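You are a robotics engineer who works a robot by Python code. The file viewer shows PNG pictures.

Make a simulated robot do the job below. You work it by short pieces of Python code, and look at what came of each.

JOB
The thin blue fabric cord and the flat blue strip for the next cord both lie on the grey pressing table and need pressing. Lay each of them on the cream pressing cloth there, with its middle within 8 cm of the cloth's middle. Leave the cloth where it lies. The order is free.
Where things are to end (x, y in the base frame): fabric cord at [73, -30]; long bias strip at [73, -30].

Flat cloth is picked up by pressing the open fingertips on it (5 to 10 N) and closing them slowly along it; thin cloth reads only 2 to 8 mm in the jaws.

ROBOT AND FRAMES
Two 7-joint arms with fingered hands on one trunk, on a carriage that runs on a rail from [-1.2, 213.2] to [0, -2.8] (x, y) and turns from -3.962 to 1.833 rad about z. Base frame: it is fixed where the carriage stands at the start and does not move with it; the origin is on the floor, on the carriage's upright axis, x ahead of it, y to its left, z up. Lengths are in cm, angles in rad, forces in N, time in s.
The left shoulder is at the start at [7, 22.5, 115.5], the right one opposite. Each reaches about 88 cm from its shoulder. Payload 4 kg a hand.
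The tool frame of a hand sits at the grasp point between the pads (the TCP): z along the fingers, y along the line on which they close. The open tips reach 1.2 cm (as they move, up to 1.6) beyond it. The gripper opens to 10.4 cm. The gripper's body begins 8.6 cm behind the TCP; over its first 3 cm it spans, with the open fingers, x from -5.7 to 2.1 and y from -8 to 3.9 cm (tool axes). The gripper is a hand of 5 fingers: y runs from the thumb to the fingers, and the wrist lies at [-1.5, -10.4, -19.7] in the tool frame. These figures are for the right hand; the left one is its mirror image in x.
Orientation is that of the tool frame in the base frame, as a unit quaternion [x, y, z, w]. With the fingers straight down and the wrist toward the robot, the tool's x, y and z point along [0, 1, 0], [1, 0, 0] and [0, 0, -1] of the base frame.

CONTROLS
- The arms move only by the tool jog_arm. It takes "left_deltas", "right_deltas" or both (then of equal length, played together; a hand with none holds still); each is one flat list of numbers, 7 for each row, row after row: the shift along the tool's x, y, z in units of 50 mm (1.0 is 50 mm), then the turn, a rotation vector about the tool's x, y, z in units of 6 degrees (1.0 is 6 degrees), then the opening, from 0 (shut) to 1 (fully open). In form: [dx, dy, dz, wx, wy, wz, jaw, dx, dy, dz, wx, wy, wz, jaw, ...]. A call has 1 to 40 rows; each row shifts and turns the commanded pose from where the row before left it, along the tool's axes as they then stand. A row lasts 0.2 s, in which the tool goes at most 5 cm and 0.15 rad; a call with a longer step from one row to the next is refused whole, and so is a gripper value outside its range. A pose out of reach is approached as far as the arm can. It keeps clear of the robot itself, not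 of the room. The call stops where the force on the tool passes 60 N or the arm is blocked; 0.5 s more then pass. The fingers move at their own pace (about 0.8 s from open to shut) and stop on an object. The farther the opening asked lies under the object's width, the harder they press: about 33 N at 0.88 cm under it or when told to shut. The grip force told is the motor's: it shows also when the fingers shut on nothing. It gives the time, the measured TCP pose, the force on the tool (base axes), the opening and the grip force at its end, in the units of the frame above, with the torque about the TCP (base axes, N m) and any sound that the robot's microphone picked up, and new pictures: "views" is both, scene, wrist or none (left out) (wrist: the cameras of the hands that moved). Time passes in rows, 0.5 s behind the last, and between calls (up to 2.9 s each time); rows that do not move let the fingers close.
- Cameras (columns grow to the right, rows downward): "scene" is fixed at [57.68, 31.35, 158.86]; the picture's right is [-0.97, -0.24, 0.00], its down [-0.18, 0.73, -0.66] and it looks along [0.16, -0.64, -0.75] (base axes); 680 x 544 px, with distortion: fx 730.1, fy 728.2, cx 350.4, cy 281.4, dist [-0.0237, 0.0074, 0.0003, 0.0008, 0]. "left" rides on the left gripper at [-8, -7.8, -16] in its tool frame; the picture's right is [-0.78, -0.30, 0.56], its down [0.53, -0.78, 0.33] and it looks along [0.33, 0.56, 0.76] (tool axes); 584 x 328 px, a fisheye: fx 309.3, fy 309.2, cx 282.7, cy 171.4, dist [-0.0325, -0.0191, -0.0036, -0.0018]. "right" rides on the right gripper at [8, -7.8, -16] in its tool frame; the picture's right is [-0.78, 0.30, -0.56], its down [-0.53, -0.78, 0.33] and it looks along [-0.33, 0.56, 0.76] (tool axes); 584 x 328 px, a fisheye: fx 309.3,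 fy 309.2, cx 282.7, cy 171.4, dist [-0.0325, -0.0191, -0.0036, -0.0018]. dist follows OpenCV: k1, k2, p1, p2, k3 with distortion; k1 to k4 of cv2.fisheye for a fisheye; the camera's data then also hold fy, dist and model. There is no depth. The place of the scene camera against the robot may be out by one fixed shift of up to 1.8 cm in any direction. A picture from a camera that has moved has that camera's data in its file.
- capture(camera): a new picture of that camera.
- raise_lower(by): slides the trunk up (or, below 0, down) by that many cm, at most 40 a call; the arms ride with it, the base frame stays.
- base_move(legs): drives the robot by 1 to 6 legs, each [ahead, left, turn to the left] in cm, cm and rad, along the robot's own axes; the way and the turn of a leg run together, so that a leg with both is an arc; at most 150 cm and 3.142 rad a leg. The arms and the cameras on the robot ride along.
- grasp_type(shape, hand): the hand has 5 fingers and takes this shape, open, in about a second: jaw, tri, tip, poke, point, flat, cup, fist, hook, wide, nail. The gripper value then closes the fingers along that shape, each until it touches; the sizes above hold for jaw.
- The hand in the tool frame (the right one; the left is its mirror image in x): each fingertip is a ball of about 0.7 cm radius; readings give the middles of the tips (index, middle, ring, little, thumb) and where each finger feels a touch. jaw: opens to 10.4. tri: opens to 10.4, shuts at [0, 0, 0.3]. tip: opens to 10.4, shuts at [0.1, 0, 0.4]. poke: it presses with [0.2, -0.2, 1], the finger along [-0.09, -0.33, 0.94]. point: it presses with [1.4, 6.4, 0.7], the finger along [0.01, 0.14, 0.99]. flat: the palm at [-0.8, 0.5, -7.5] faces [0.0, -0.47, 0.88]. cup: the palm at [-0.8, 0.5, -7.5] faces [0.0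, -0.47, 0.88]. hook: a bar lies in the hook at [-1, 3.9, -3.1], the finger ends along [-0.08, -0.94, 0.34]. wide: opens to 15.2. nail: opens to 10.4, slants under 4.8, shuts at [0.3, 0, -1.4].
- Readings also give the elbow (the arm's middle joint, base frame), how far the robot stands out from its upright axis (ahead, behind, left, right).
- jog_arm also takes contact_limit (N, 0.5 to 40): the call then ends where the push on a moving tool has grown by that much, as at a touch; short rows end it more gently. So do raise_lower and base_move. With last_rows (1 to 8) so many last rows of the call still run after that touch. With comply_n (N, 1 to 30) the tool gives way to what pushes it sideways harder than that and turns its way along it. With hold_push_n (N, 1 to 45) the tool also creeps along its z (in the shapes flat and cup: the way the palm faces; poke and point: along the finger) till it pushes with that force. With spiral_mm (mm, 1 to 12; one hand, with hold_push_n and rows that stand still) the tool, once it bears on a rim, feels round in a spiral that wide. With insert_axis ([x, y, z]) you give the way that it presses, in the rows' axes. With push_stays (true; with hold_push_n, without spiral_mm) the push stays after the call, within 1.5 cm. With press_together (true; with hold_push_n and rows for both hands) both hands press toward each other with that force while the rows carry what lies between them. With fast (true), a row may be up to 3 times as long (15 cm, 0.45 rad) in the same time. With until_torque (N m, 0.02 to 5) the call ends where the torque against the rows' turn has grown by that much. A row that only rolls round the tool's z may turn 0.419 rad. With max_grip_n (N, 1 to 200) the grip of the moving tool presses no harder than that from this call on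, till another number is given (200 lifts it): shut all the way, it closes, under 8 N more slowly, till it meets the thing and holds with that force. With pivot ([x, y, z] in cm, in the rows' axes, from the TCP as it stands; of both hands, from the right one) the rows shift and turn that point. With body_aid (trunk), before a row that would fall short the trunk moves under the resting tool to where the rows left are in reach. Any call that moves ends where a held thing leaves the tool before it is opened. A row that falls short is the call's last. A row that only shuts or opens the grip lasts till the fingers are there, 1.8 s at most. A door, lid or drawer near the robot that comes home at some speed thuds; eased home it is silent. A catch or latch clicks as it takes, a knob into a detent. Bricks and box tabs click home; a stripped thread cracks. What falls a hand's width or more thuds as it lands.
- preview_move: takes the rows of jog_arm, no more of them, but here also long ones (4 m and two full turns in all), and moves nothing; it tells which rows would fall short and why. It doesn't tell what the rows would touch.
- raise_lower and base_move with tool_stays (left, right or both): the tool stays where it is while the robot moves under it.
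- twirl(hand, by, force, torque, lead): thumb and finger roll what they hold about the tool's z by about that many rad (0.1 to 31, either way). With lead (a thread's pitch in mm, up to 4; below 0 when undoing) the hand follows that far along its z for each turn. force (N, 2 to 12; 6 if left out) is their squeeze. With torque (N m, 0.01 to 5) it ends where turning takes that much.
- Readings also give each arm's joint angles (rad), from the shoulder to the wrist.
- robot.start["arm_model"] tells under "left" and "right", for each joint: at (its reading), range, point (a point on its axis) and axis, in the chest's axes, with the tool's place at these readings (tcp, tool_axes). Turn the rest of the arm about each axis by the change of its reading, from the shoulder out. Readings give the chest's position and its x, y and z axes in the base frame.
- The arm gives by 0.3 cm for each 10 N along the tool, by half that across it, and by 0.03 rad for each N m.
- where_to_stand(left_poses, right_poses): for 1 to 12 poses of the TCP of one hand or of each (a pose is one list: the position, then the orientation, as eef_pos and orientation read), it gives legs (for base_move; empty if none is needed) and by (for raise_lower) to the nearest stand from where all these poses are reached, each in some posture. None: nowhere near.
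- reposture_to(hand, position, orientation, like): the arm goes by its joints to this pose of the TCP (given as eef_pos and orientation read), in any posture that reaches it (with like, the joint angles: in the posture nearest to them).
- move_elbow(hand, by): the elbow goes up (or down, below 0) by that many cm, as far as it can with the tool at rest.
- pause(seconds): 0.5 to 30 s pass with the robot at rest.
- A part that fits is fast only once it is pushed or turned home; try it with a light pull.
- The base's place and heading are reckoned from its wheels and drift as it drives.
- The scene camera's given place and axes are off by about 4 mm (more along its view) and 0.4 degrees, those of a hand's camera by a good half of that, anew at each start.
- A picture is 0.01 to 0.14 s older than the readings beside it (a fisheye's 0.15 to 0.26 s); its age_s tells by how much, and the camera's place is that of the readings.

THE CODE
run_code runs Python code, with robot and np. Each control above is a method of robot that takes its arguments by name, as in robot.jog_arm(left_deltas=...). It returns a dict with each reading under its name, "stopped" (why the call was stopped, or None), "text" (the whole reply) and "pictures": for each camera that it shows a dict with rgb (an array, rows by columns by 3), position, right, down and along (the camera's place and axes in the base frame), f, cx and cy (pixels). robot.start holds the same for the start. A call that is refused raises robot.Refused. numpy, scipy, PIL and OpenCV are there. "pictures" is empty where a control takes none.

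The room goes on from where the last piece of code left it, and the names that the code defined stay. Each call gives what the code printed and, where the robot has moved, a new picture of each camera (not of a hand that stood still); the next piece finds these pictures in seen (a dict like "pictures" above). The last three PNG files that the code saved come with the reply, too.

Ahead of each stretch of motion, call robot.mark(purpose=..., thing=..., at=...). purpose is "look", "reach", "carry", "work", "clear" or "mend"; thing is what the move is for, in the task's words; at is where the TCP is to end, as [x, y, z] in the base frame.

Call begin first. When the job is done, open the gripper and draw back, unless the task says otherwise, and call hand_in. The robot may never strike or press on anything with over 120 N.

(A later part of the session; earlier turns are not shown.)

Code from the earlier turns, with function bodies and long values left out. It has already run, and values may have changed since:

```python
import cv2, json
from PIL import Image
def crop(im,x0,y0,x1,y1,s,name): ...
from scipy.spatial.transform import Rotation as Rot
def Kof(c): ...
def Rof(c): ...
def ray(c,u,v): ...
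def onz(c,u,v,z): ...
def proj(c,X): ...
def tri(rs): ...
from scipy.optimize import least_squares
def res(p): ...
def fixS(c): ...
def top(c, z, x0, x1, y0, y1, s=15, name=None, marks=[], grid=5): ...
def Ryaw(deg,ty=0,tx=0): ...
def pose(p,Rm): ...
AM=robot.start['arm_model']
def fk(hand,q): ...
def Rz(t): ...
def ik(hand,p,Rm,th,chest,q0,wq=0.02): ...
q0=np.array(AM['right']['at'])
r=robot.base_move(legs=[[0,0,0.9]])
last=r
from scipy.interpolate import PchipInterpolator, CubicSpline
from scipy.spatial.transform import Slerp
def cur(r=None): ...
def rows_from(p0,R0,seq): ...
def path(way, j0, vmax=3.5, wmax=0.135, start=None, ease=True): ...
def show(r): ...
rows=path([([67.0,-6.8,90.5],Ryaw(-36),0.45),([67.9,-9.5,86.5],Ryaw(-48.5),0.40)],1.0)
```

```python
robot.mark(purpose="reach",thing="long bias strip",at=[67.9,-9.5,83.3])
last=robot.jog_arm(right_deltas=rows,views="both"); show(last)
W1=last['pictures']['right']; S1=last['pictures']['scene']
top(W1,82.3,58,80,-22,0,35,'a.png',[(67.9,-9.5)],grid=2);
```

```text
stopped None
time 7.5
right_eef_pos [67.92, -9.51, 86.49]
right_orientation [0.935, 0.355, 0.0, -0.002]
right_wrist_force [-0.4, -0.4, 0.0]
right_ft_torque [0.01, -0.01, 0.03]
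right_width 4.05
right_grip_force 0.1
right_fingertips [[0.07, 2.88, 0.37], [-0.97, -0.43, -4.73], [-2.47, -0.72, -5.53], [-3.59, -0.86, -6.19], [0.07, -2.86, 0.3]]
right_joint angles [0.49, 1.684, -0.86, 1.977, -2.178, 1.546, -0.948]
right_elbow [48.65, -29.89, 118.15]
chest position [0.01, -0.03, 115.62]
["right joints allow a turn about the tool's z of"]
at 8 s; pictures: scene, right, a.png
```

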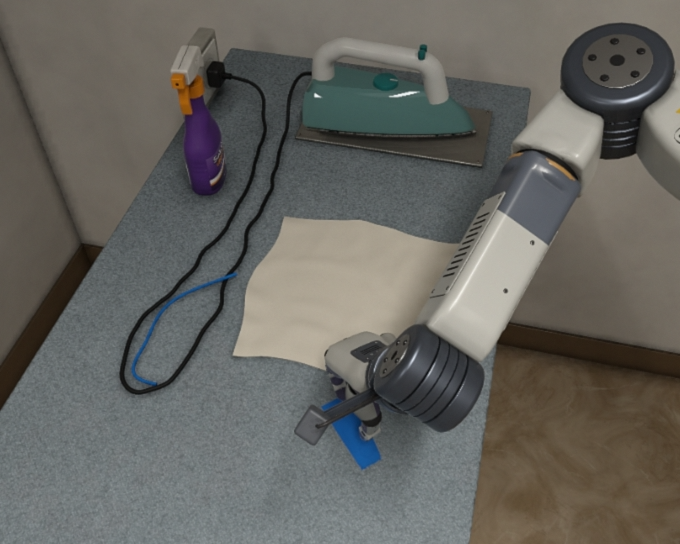

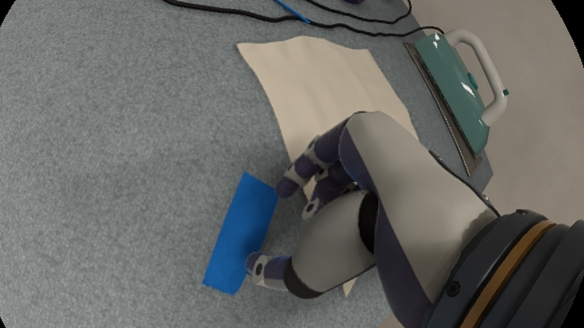

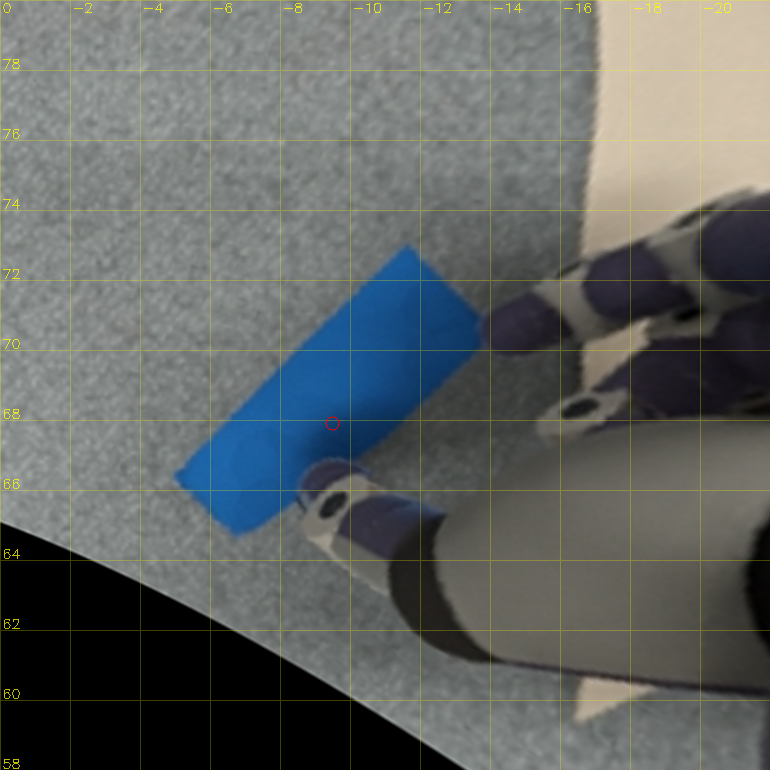

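```python
def tips(r):
    p,Rm=cur(r); return p+np.array(r['right_fingertips'])@Rm.T
def overlay(c,Xs,box,s,name,rad=0.7):
    x0,y0,x1,y1=box
    im=cv2.resize(c['rgb'][y0:y1,x0:x1],None,fx=s,fy=s,interpolation=cv2.INTER_CUBIC)
    for X in Xs:
        q=proj(c,X)[0]; d=np.linalg.norm(np.array(X)-c['position'])
        cv2.circle(im,(int((q[0]-x0+.5)*s),int((q[1]-y0+.5)*s)),int(rad/d*c['f']*s),(255,255,0),1)
    Image.fromarray(im).save(name)
T=tips(last); print(T.round(2)); print(last['text'])
overlay(W1,T[[0,4]],(190,140,340,310),6,'a.png')
overlay(fixS(S1),T[[0,4]],(290,340,420,480),7,'b.png')
top(W1,82.6,80,104,-50,-5,22,'c.png');
```

```text
[[ 69.88 -11.62  86.11]
 [ 66.92  -9.85  91.22]
 [ 65.6  -10.63  92.02]
 [ 64.67 -11.27  92.68]
 [ 66.07  -7.32  86.2 ]]
time: 7.5
left_eef_pos: [23.88, 46.61, 101.48]
left_orientation: [0.334, 0.943, 0.001, 0.0]
left_wrist_force: [-0.8, 0.6, -0.2]
left_ft_torque: [0.0, -0.02, 0.01]
left_width: 10.35
left_grip_force: 0.0
left_shape: jaw
left_fingertips: [[-0.6, 5.82, 0.34], [1.17, 5.93, 0.42], [2.76, 6.0, -0.01], [4.37, 5.71, -1.85], [0.04, -5.92, 0.22]]
left_joint angles: [1.656, 0.719, -1.475, 2.124, 1.068, -1.553, 1.391]
left_elbow: [-12.26, 53.78, 117.84]
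right_eef_pos: [67.92, -9.51, 86.49]
right_orientation: [0.935, 0.355, 0.0, -0.002]
right_wrist_force: [-0.4, -0.4, 0.0]
right_ft_torque: [0.01, -0.01, 0.03]
right_width: 4.05
right_grip_force: 0.1
right_shape: tip
right_fingertips: [[0.07, 2.88, 0.37], [-0.97, -0.43, -4.73], [-2.47, -0.72, -5.53], [-3.59, -0.86, -6.19], [0.07, -2.86, 0.3]]
right_joint angles: [0.49, 1.684, -0.86, 1.977, -2.178, 1.546, -0.948]
right_elbow: [48.65, -29.89, 118.15]
right joints allow a turn about the tool's z of: [4.538, -3.665]
trunk travel left (down, up): [-65.0, 29.0]
robot x, y, heading: [-0.14, 0.08, 0.888]
stands out: [189.7, 27.2, 159.1, 64.0]
chest position: [0.01, -0.03, 115.62]
chest axes: [[0.6306, 0.7761, 0.0], [-0.7761, 0.6306, 0.0], [0.0, 0.0, 1.0]]
at 8 s; pictures: a.png, b.png, c.png
```

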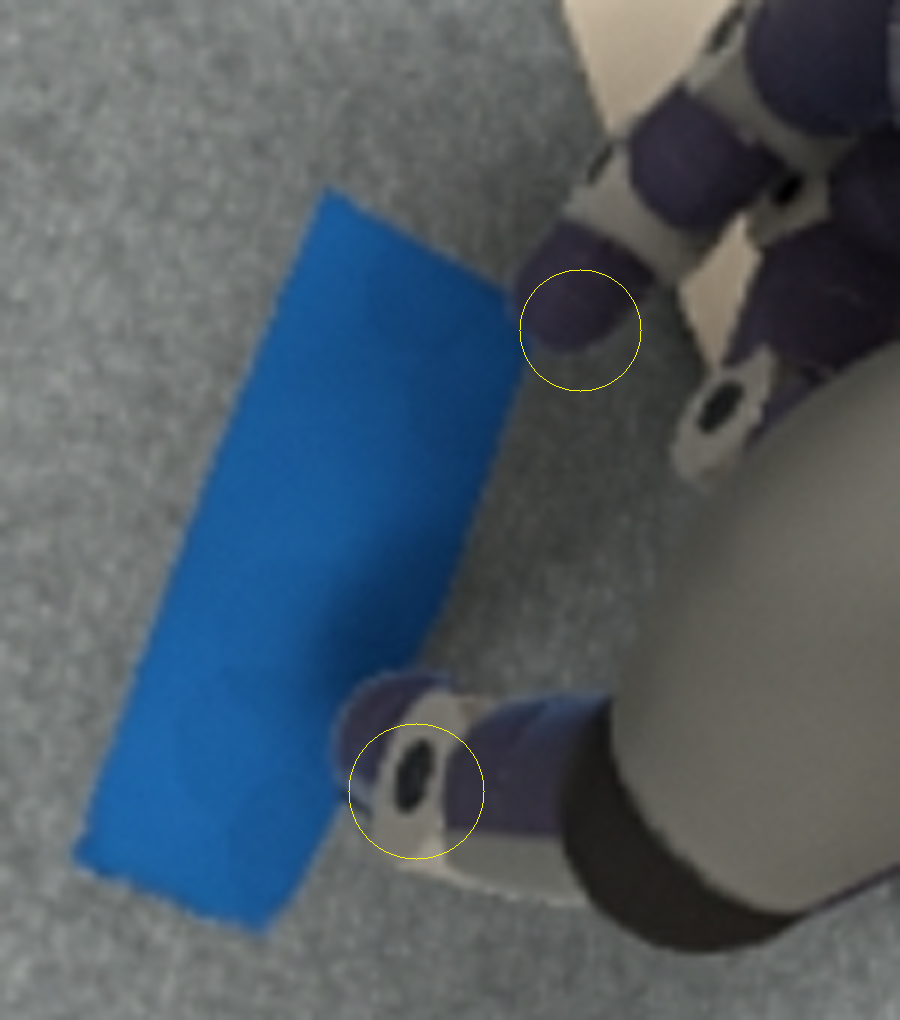

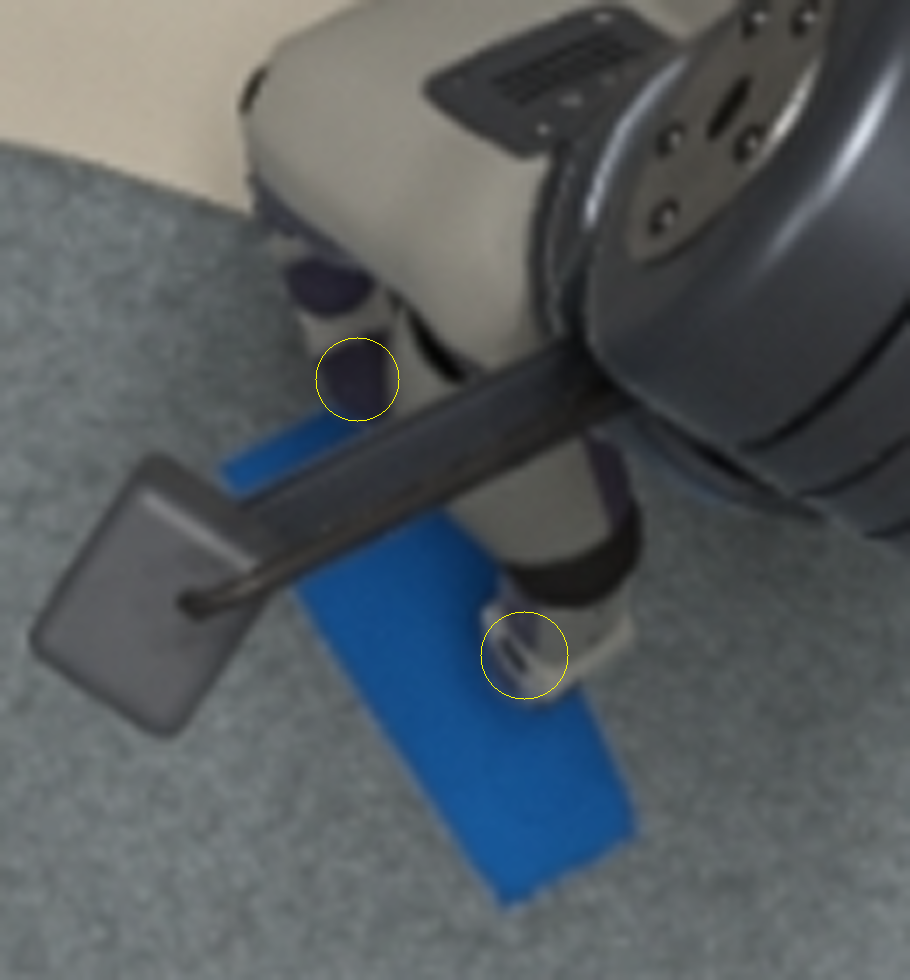

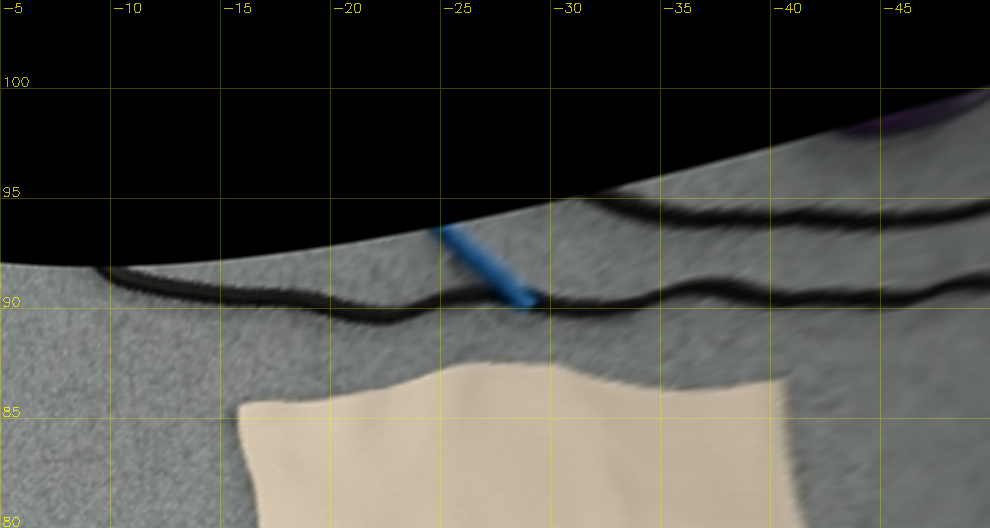

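```python
p0,R0=cur()
Rs=Ryaw(-48.5)
zs=[86.0,85.5,85.0,84.5,84.1,83.8,83.55,83.3,83.1,82.9,82.7,82.5]
seq=[([67.92+min(1,(i+1)/3)*0.23,-9.5,z],Rs,0.40) for i,z in enumerate(zs)]
last=robot.jog_arm(right_deltas=rows_from(p0,R0,seq),contact_limit=4,views="both"); show(last)
W2=last['pictures']['right']
overlay(W2,tips(last)[[0,4]],(190,120,360,310),5,'a.png')
```

```text
stopped stopped in row 11 (right hand): the force on the tool changed by as much as was asked; the commanded pose now lies on the row's line, as far along as the tool got
time 10.2
right_eef_pos [68.28, -9.43, 83.24]
right_orientation [0.936, 0.351, 0.0, 0.003]
right_wrist_force [-0.7, -0.1, 0.5]
right_ft_torque [0.04, 0.0, 0.0]
right_width 4.12
right_grip_force 0.2
right_fingertips [[0.07, 2.88, 0.37], [-0.97, -0.43, -4.73], [-2.47, -0.72, -5.53], [-3.59, -0.86, -6.19], [0.07, -2.86, 0.3]]
right_joint angles [0.452, 1.62, -0.885, 1.932, -2.238, 1.525, -0.915]
right_elbow [49.03, -29.56, 116.06]
chest position [-0.01, -0.03, 115.61]
["right joints allow a turn about the tool's z of", 'stopped in row 11 (right hand)']
at 10 s; pictures: scene, right, a.png
```

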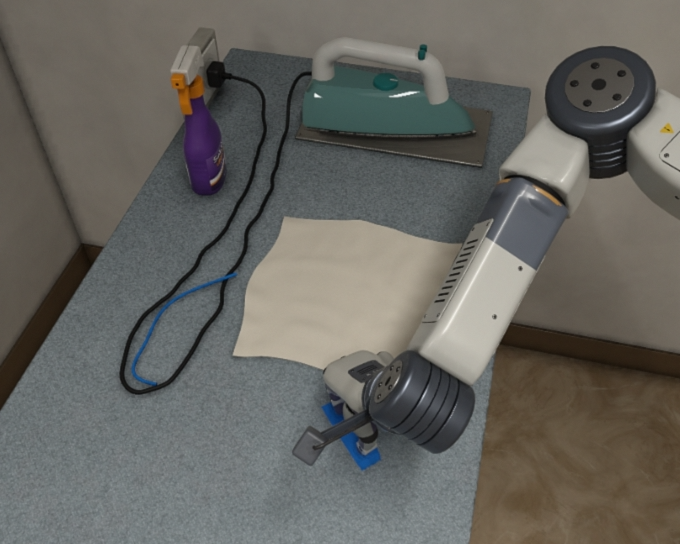

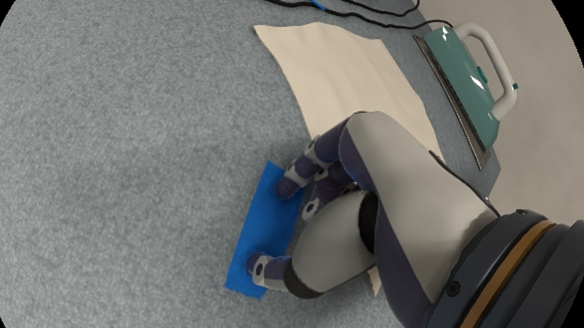

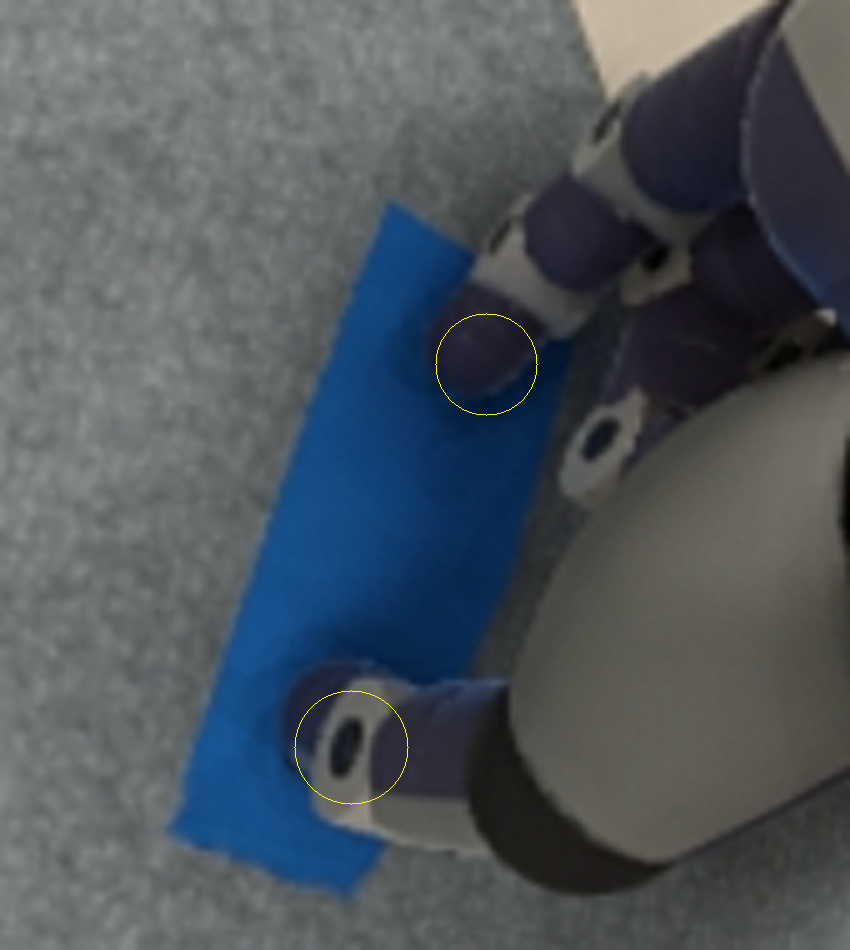

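```python
robot.mark(purpose="reach",thing="long bias strip",at=[68.3,-9.4,83.1])
js=[0.40]*4+list(np.linspace(0.40,0,11)[1:])+[0,0]
rows=[]
for j in js: rows+=[0,0,0,0,0,0,float(j)]
last=robot.jog_arm(right_deltas=rows,hold_push_n=7,max_grip_n=15,views="both"); show(last)
W3=last['pictures']['right']
overlay(W3,tips(last)[[0,4]],(190,120,360,310),5,'a.png')
crop(last['pictures']['scene']['rgb'],290,360,420,490,6,'b.png')
```

```text
stopped None
time 15.4
right_eef_pos [68.32, -9.45, 83.09]
right_orientation [0.936, 0.351, 0.002, 0.003]
right_wrist_force [-1.2, 0.3, 8.2]
right_ft_torque [0.02, 0.0, -0.01]
right_width 0.84
right_grip_force 15.2
right_fingertips [[0.09, 0.73, 0.22], [-0.91, -0.12, -5.91], [-2.48, -0.36, -6.49], [-3.66, -0.54, -6.98], [0.1, -0.81, 0.03]]
right_joint angles [0.449, 1.616, -0.885, 1.927, -2.246, 1.522, -0.909]
right_elbow [48.78, -29.15, 116.19]
chest position [-0.19, -0.0, 115.5]
['left_mean force', 'right_mean force', 'right_touch', "right joints allow a turn about the tool's z of"]
at 15 s; pictures: scene, right, a.png, b.png
```

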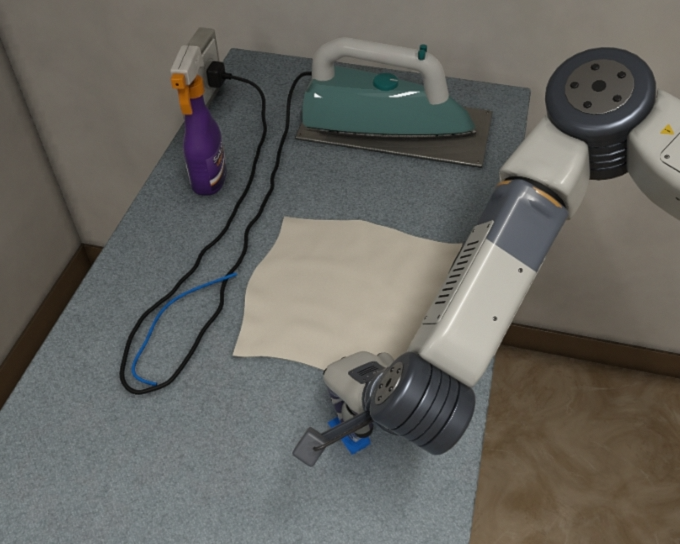

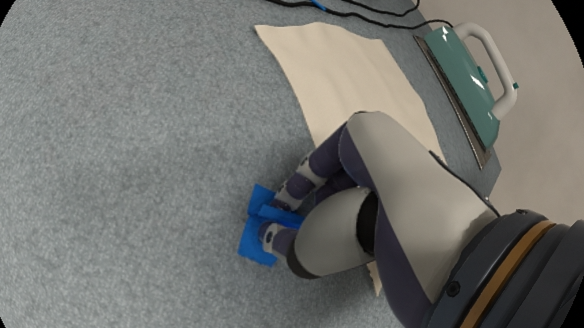

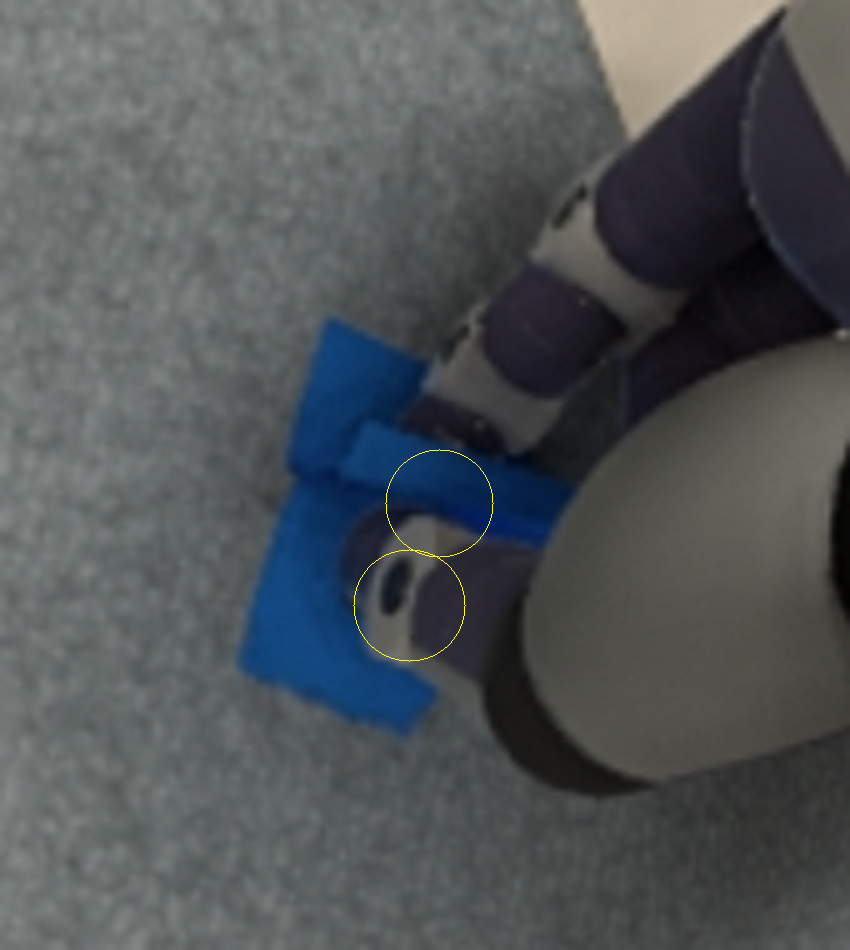

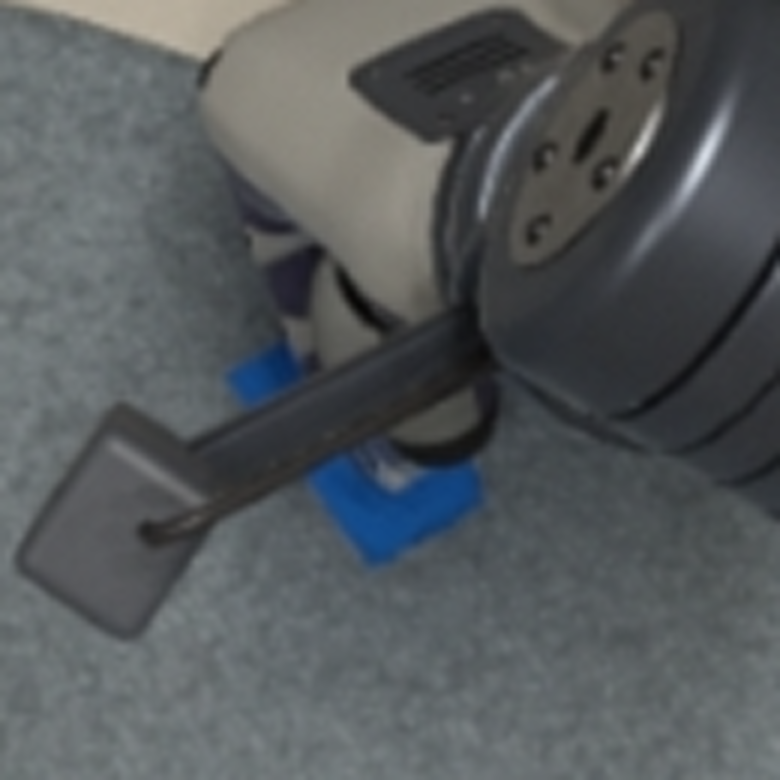

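```python
print(last['right_touch'])
Rs=Ryaw(-48.5)
rows=path([([68.3,-9.7,86.5],Rs,0),([68.6,-14,90],Rs,0),([69.6,-28,90],Rs,0),([70.0,-32.6,86.5],Rs,0)],0,vmax=2.5)
print(len(rows)//7); pv=robot.preview_move(right_deltas=rows)['text']; print(pv)
if 'every row is in reach' in pv:
    robot.mark(purpose="carry",thing="long bias strip",at=[70.0,-32.6,83.6])
    last=robot.jog_arm(right_deltas=rows,views="both"); show(last)
    W4=last['pictures']['right']
    crop(W4['rgb'],190,120,360,310,5,'a.png')
```

```text
[[0.52, 0.77, 1.09], None, None, None, [0.42, -0.92, 1.1]]
14
every row is in reach
right fingertips at the last pose, as now bent (base frame): [[70.6, -33.1, 85.9], [69.2, -33.1, 92.0], [67.9, -34.0, 92.6], [67.0, -34.7, 93.1], [69.6, -32.1, 86.0]]
stopped None
time 19.3
right_eef_pos [70.01, -32.69, 86.03]
right_orientation [0.935, 0.354, -0.002, -0.002]
right_wrist_force [-0.3, -1.2, -0.4]
right_ft_torque [0.0, 0.02, 0.02]
right_width 0.82
right_grip_force 15.0
right_fingertips [[0.21, 0.68, 0.31], [-0.91, -0.12, -5.91], [-2.48, -0.36, -6.49], [-3.66, -0.54, -6.98], [0.1, -0.81, 0.03]]
right_joint angles [0.524, 2.089, -1.403, 1.778, -2.079, 0.792, -1.166]
right_elbow [41.02, -33.47, 128.87]
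chest position [0.07, -0.0, 115.43]
["right joints allow a turn about the tool's z of"]
at 19 s; pictures: scene, right, a.png
```

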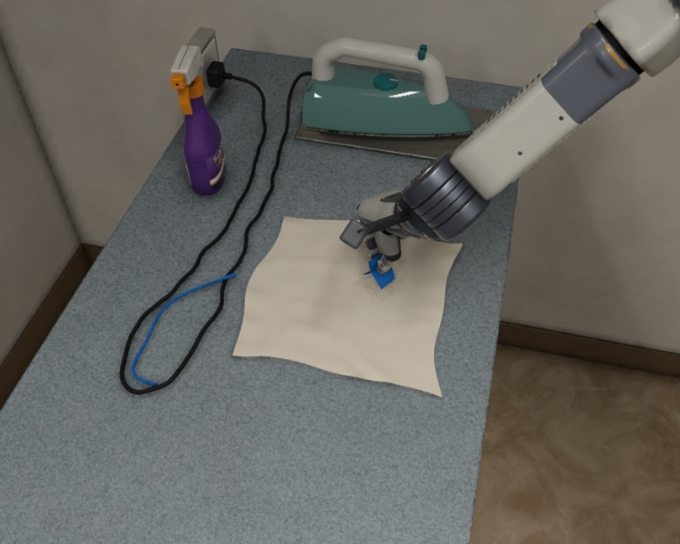

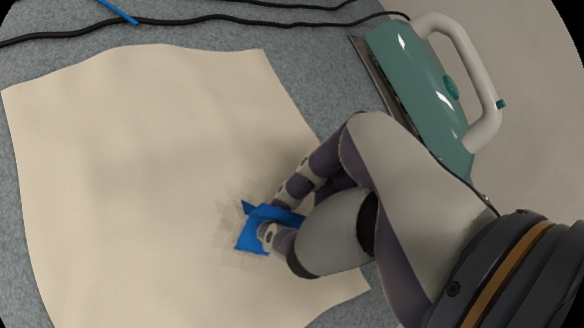

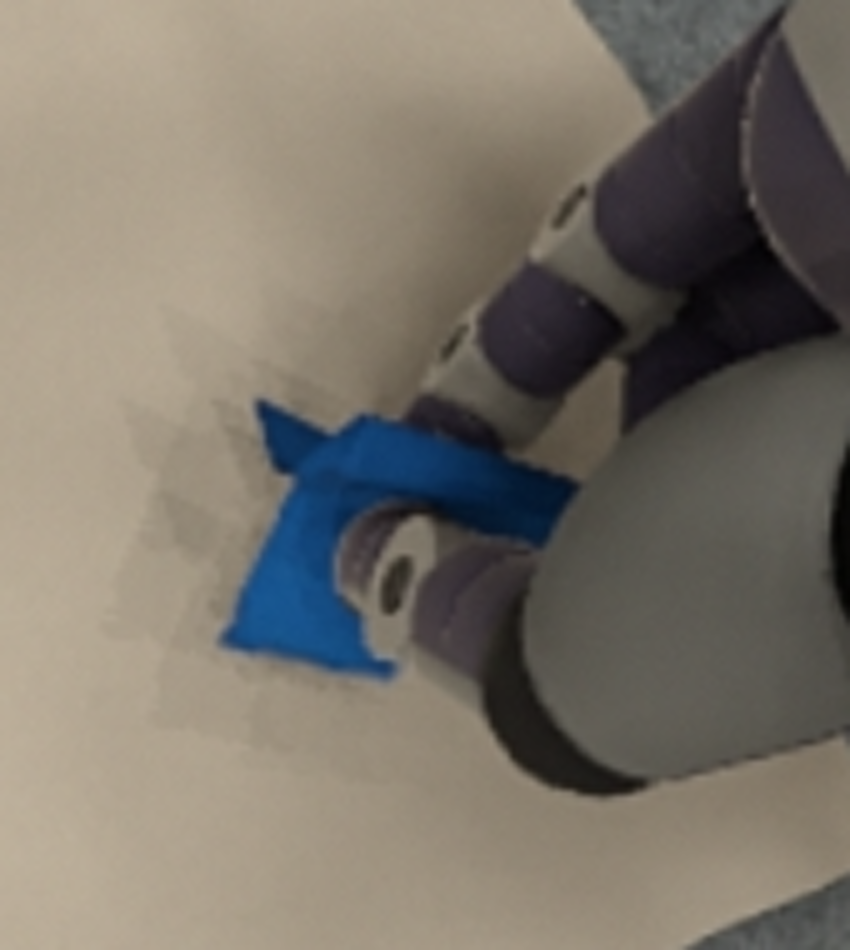

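```python
p0,R0=cur()
zs=[85.55,85.05,84.6,84.25,84.0,83.8,83.65,83.5]
seq=[([70.0,-32.65,z],Rs,0) for z in zs]
robot.mark(purpose="carry",thing="long bias strip",at=[70.0,-32.65,83.5])
last=robot.jog_arm(right_deltas=rows_from(p0,R0,seq),contact_limit=2.5,views="wrist"); show(last)
crop(last['pictures']['right']['rgb'],190,120,360,310,5,'a.png')
if last['right_wrist_force'][2]<4:
    robot.mark(purpose="clear",thing="long bias strip",at=[70.0,-32.65,83.5])
    rows=[]
    for j in np.linspace(0.05,0.42,7): rows+=[0,0,0,0,0,0,float(j)]
    last=robot.jog_arm(right_deltas=rows,views="both"); show(last)
    crop(last['pictures']['right']['rgb'],190,120,360,310,5,'b.png')
```

```text
stopped None
time 21.2
right_eef_pos [70.05, -32.67, 83.59]
right_orientation [0.934, 0.357, 0.002, 0.003]
right_wrist_force [-0.9, -0.3, 1.5]
right_ft_torque [0.0, 0.01, 0.0]
right_width 0.82
right_grip_force 15.2
right_fingertips [[0.21, 0.68, 0.31], [-0.91, -0.12, -5.91], [-2.48, -0.36, -6.49], [-3.66, -0.54, -6.98], [0.1, -0.81, 0.03]]
right_joint angles [0.518, 2.032, -1.44, 1.759, -2.159, 0.78, -1.082]
right_elbow [42.33, -33.42, 127.03]
chest position [0.07, -0.0, 115.43]
["right joints allow a turn about the tool's z of"]
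stopped None
time 24.0
right_eef_pos [70.05, -32.68, 83.61]
right_orientation [0.935, 0.355, 0.002, 0.003]
right_wrist_force [-0.2, 0.4, 0.1]
right_ft_torque [-0.01, 0.02, 0.04]
right_width 4.32
right_grip_force 0.1
right_fingertips [[-0.03, 2.9, 0.42], [-0.81, -0.3, -4.66], [-2.48, -0.72, -5.62], [-3.65, -0.82, -6.17], [-0.04, -2.91, 0.37]]
right_joint angles [0.518, 2.033, -1.44, 1.759, -2.159, 0.78, -1.082]
right_elbow [42.17, -33.65, 127.06]
chest position [0.07, -0.0, 115.43]
['left_mean force', 'right_mean force', "right joints allow a turn about the tool's z of"]
at 24 s; pictures: scene, right, a.png, b.png
```

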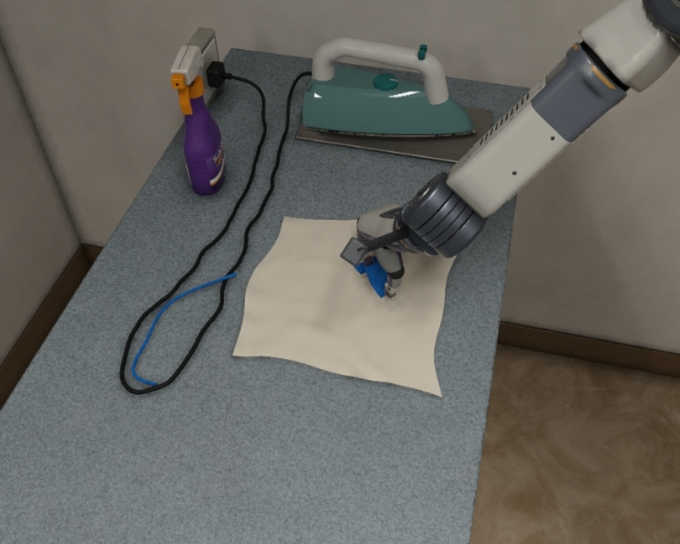

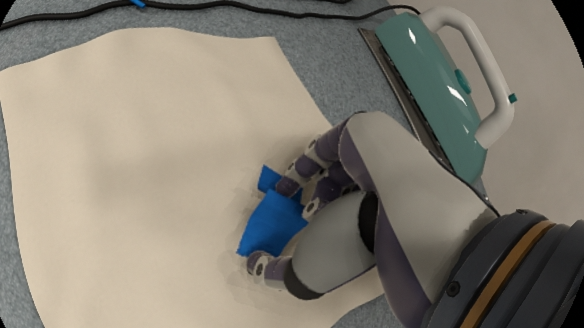

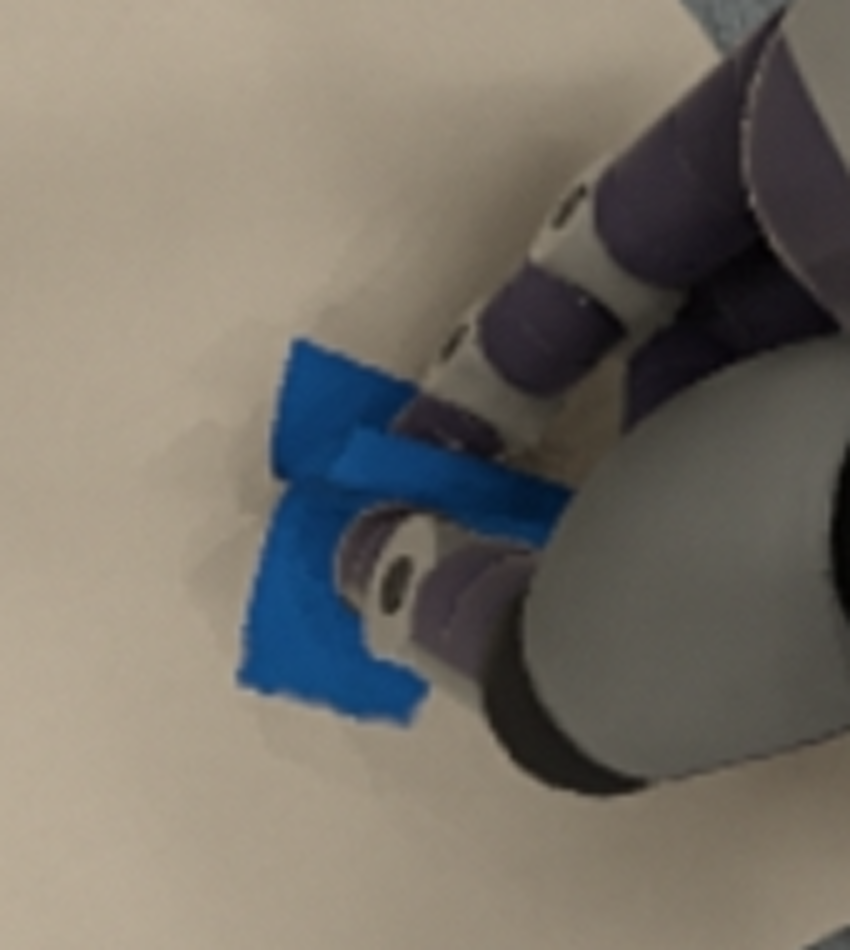

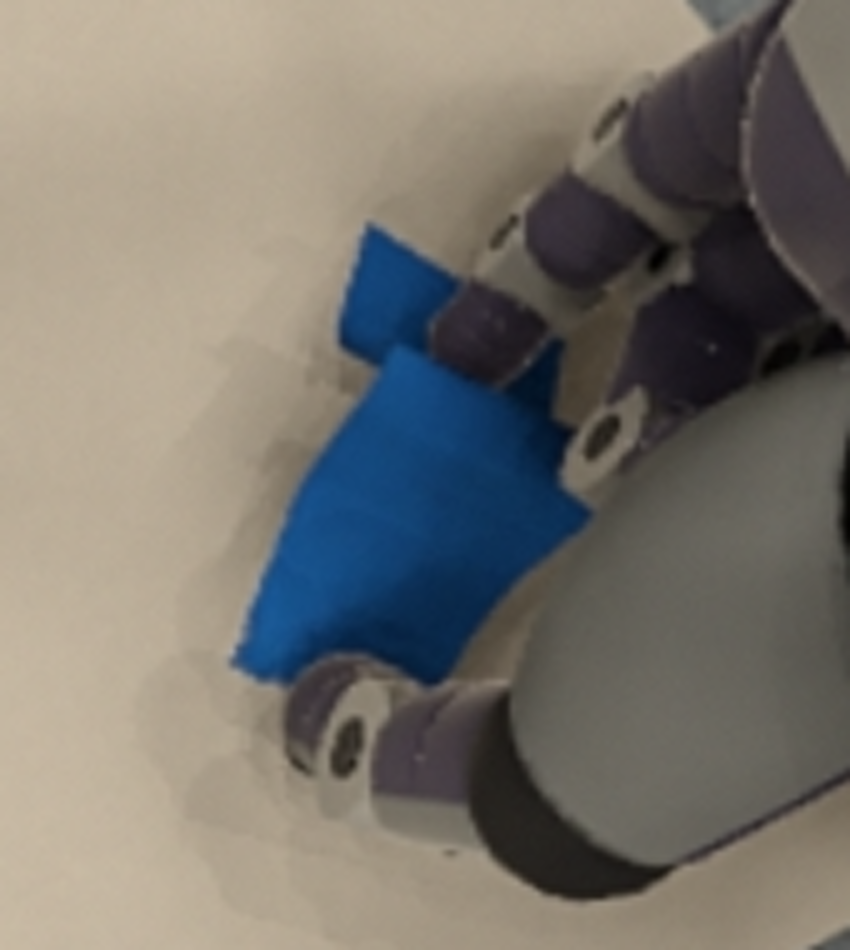

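```python
p0,R0=cur()
robot.mark(purpose="clear",thing="long bias strip",at=[71.0,-32.3,88.0])
seq=[(p0,R0,j) for j in (0.49,0.56,0.63,0.70)]
seq+=[(p0+[0,0,0.4],R0,0.72),(p0+[0,0,1.4],R0,0.72),(p0+[0.3,0.1,3.0],R0,0.72),(p0+[1.0,0.4,4.4],R0,0.72)]
last=robot.jog_arm(right_deltas=rows_from(p0,R0,seq),views="both"); show(last)
W5=last['pictures']['right']; S5=last['pictures']['scene']
crop(W5['rgb'],170,120,360,320,5,'a.png')
crop(S5['rgb'],310,220,440,330,7,'b.png')
```

```text
stopped None
time 27.1
right_eef_pos [70.92, -32.28, 87.97]
right_orientation [0.935, 0.355, 0.002, 0.003]
right_wrist_force [0.8, -0.9, 0.3]
right_ft_torque [-0.06, 0.01, 0.01]
right_width 7.36
right_grip_force 0.0
right_fingertips [[-0.01, 4.5, 0.41], [-0.81, -0.3, -4.66], [-2.48, -0.72, -5.62], [-3.65, -0.82, -6.17], [-0.01, -4.48, 0.28]]
right_joint angles [0.536, 2.103, -1.358, 1.772, -2.044, 0.831, -1.216]
right_elbow [40.7, -33.63, 129.28]
chest position [-0.06, 0.05, 115.57]
["right joints allow a turn about the tool's z of"]
at 27 s; pictures: scene, right, a.png, b.png
```

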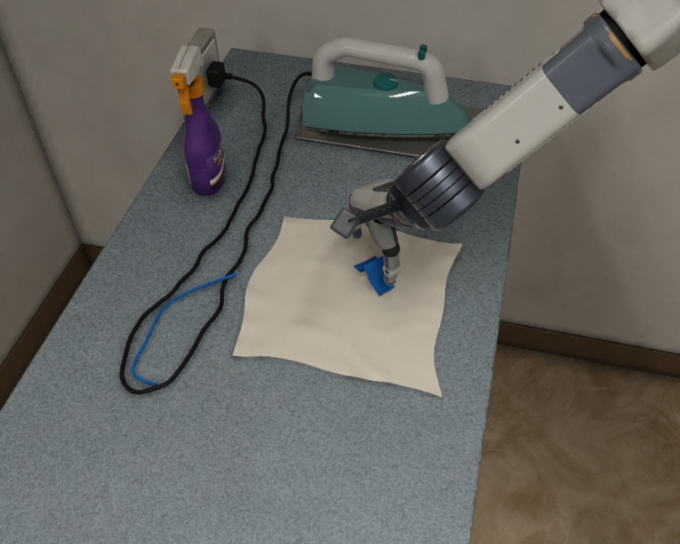

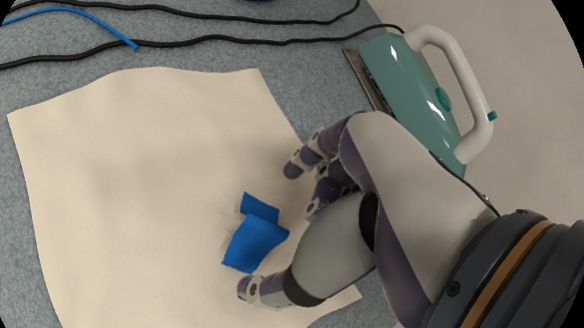

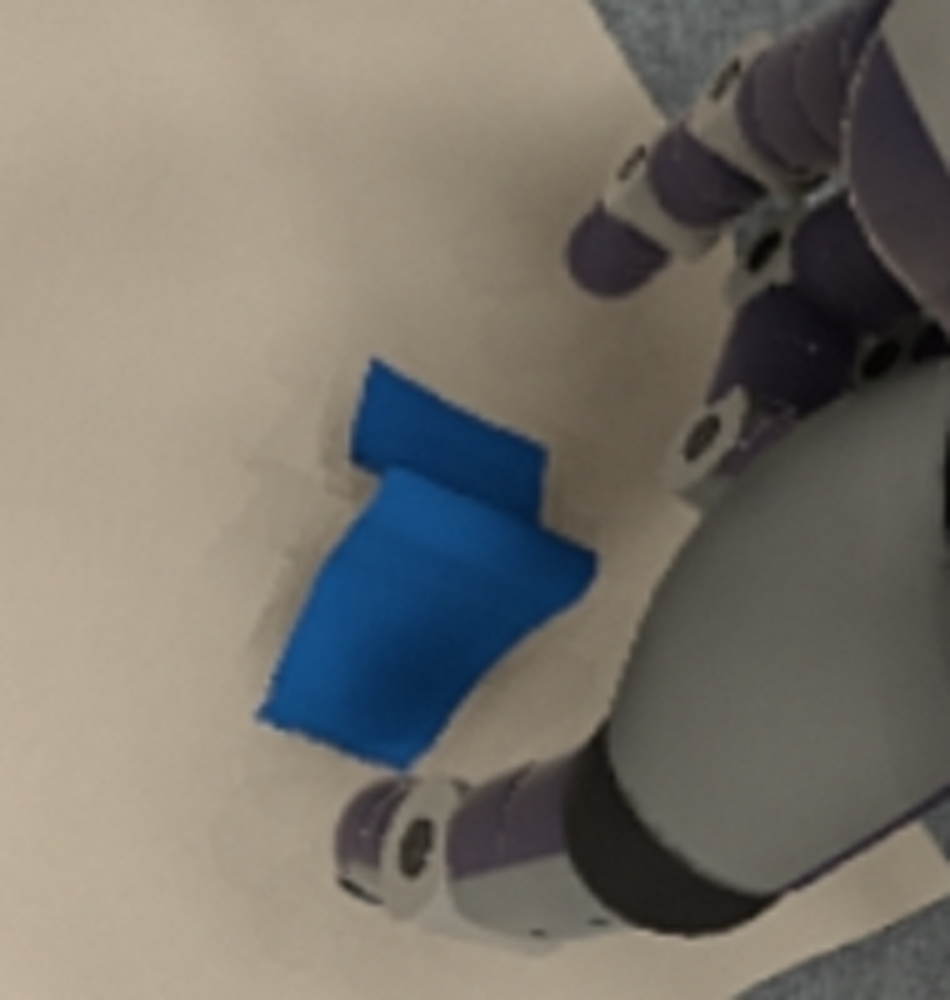

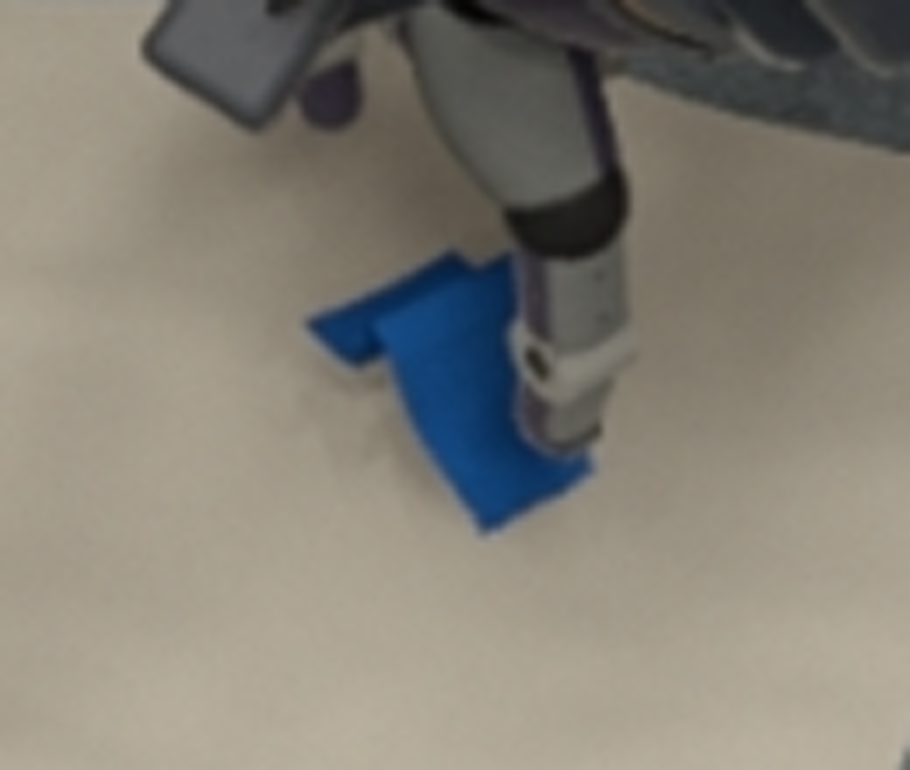

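```python
def px(x0,y0,s,u,v): return (x0+u/s-0.5,y0+v/s-0.5)
Sf=fixS(S5)
pairs={'far flap L':((373,358),(305,323)),'far flap R':((546,449),(453,250)),'valley L':((350,460),(355,366)),'ridge L':((392,468),(376,325)),'near L':((256,715),(485,534)),'near R':((408,770),(594,468))}
for k,(a,b) in pairs.items():
    X,e=tri([ray(W5,*px(170,120,5,*a)),ray(Sf,*px(310,220,7,*b))]); print(k,X.round(2),np.round(e,2), onz(W5,*px(170,120,5,*a),82.45).round(2), onz(Sf,*px(310,220,7,*b),82.45).round(2))
overlay(W5,tips(last)[[0,4]],(200,140,340,320),6,'a.png')
overlay(Sf,tips(last)[[0,4]],(330,210,420,310),9,'b.png')
top(W5,82.5,56,100,-48,-10,22,'c.png',[(73,-30,8)]);
```

```text
far flap L [ 74.64 -35.81  80.68] [0.25 0.25] [ 74.64 -34.6   82.45] [ 74.02 -34.34  82.45]
far flap R [ 72.16 -39.21  79.89] [0.11 0.11] [ 72.19 -37.19  82.45] [ 71.63 -36.97  82.45]
valley L [ 73.07 -33.91  81.83] [0.17 0.17] [ 73.18 -33.46  82.45] [ 72.8  -33.47  82.45]
ridge L [ 72.63 -33.72  83.33] [0.18 0.18] [ 72.83 -34.14  82.45] [ 72.65 -34.62  82.45]
near L [ 69.77 -30.96  80.98] [0.18 0.18] [ 70.05 -30.23  82.45] [ 69.4  -29.89  82.45]
near R [ 67.97 -33.02  81.14] [0.12 0.12] [ 68.27 -32.24  82.45] [ 67.73 -32.01  82.45]
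at 27 s; pictures: a.png, b.png, c.png
```

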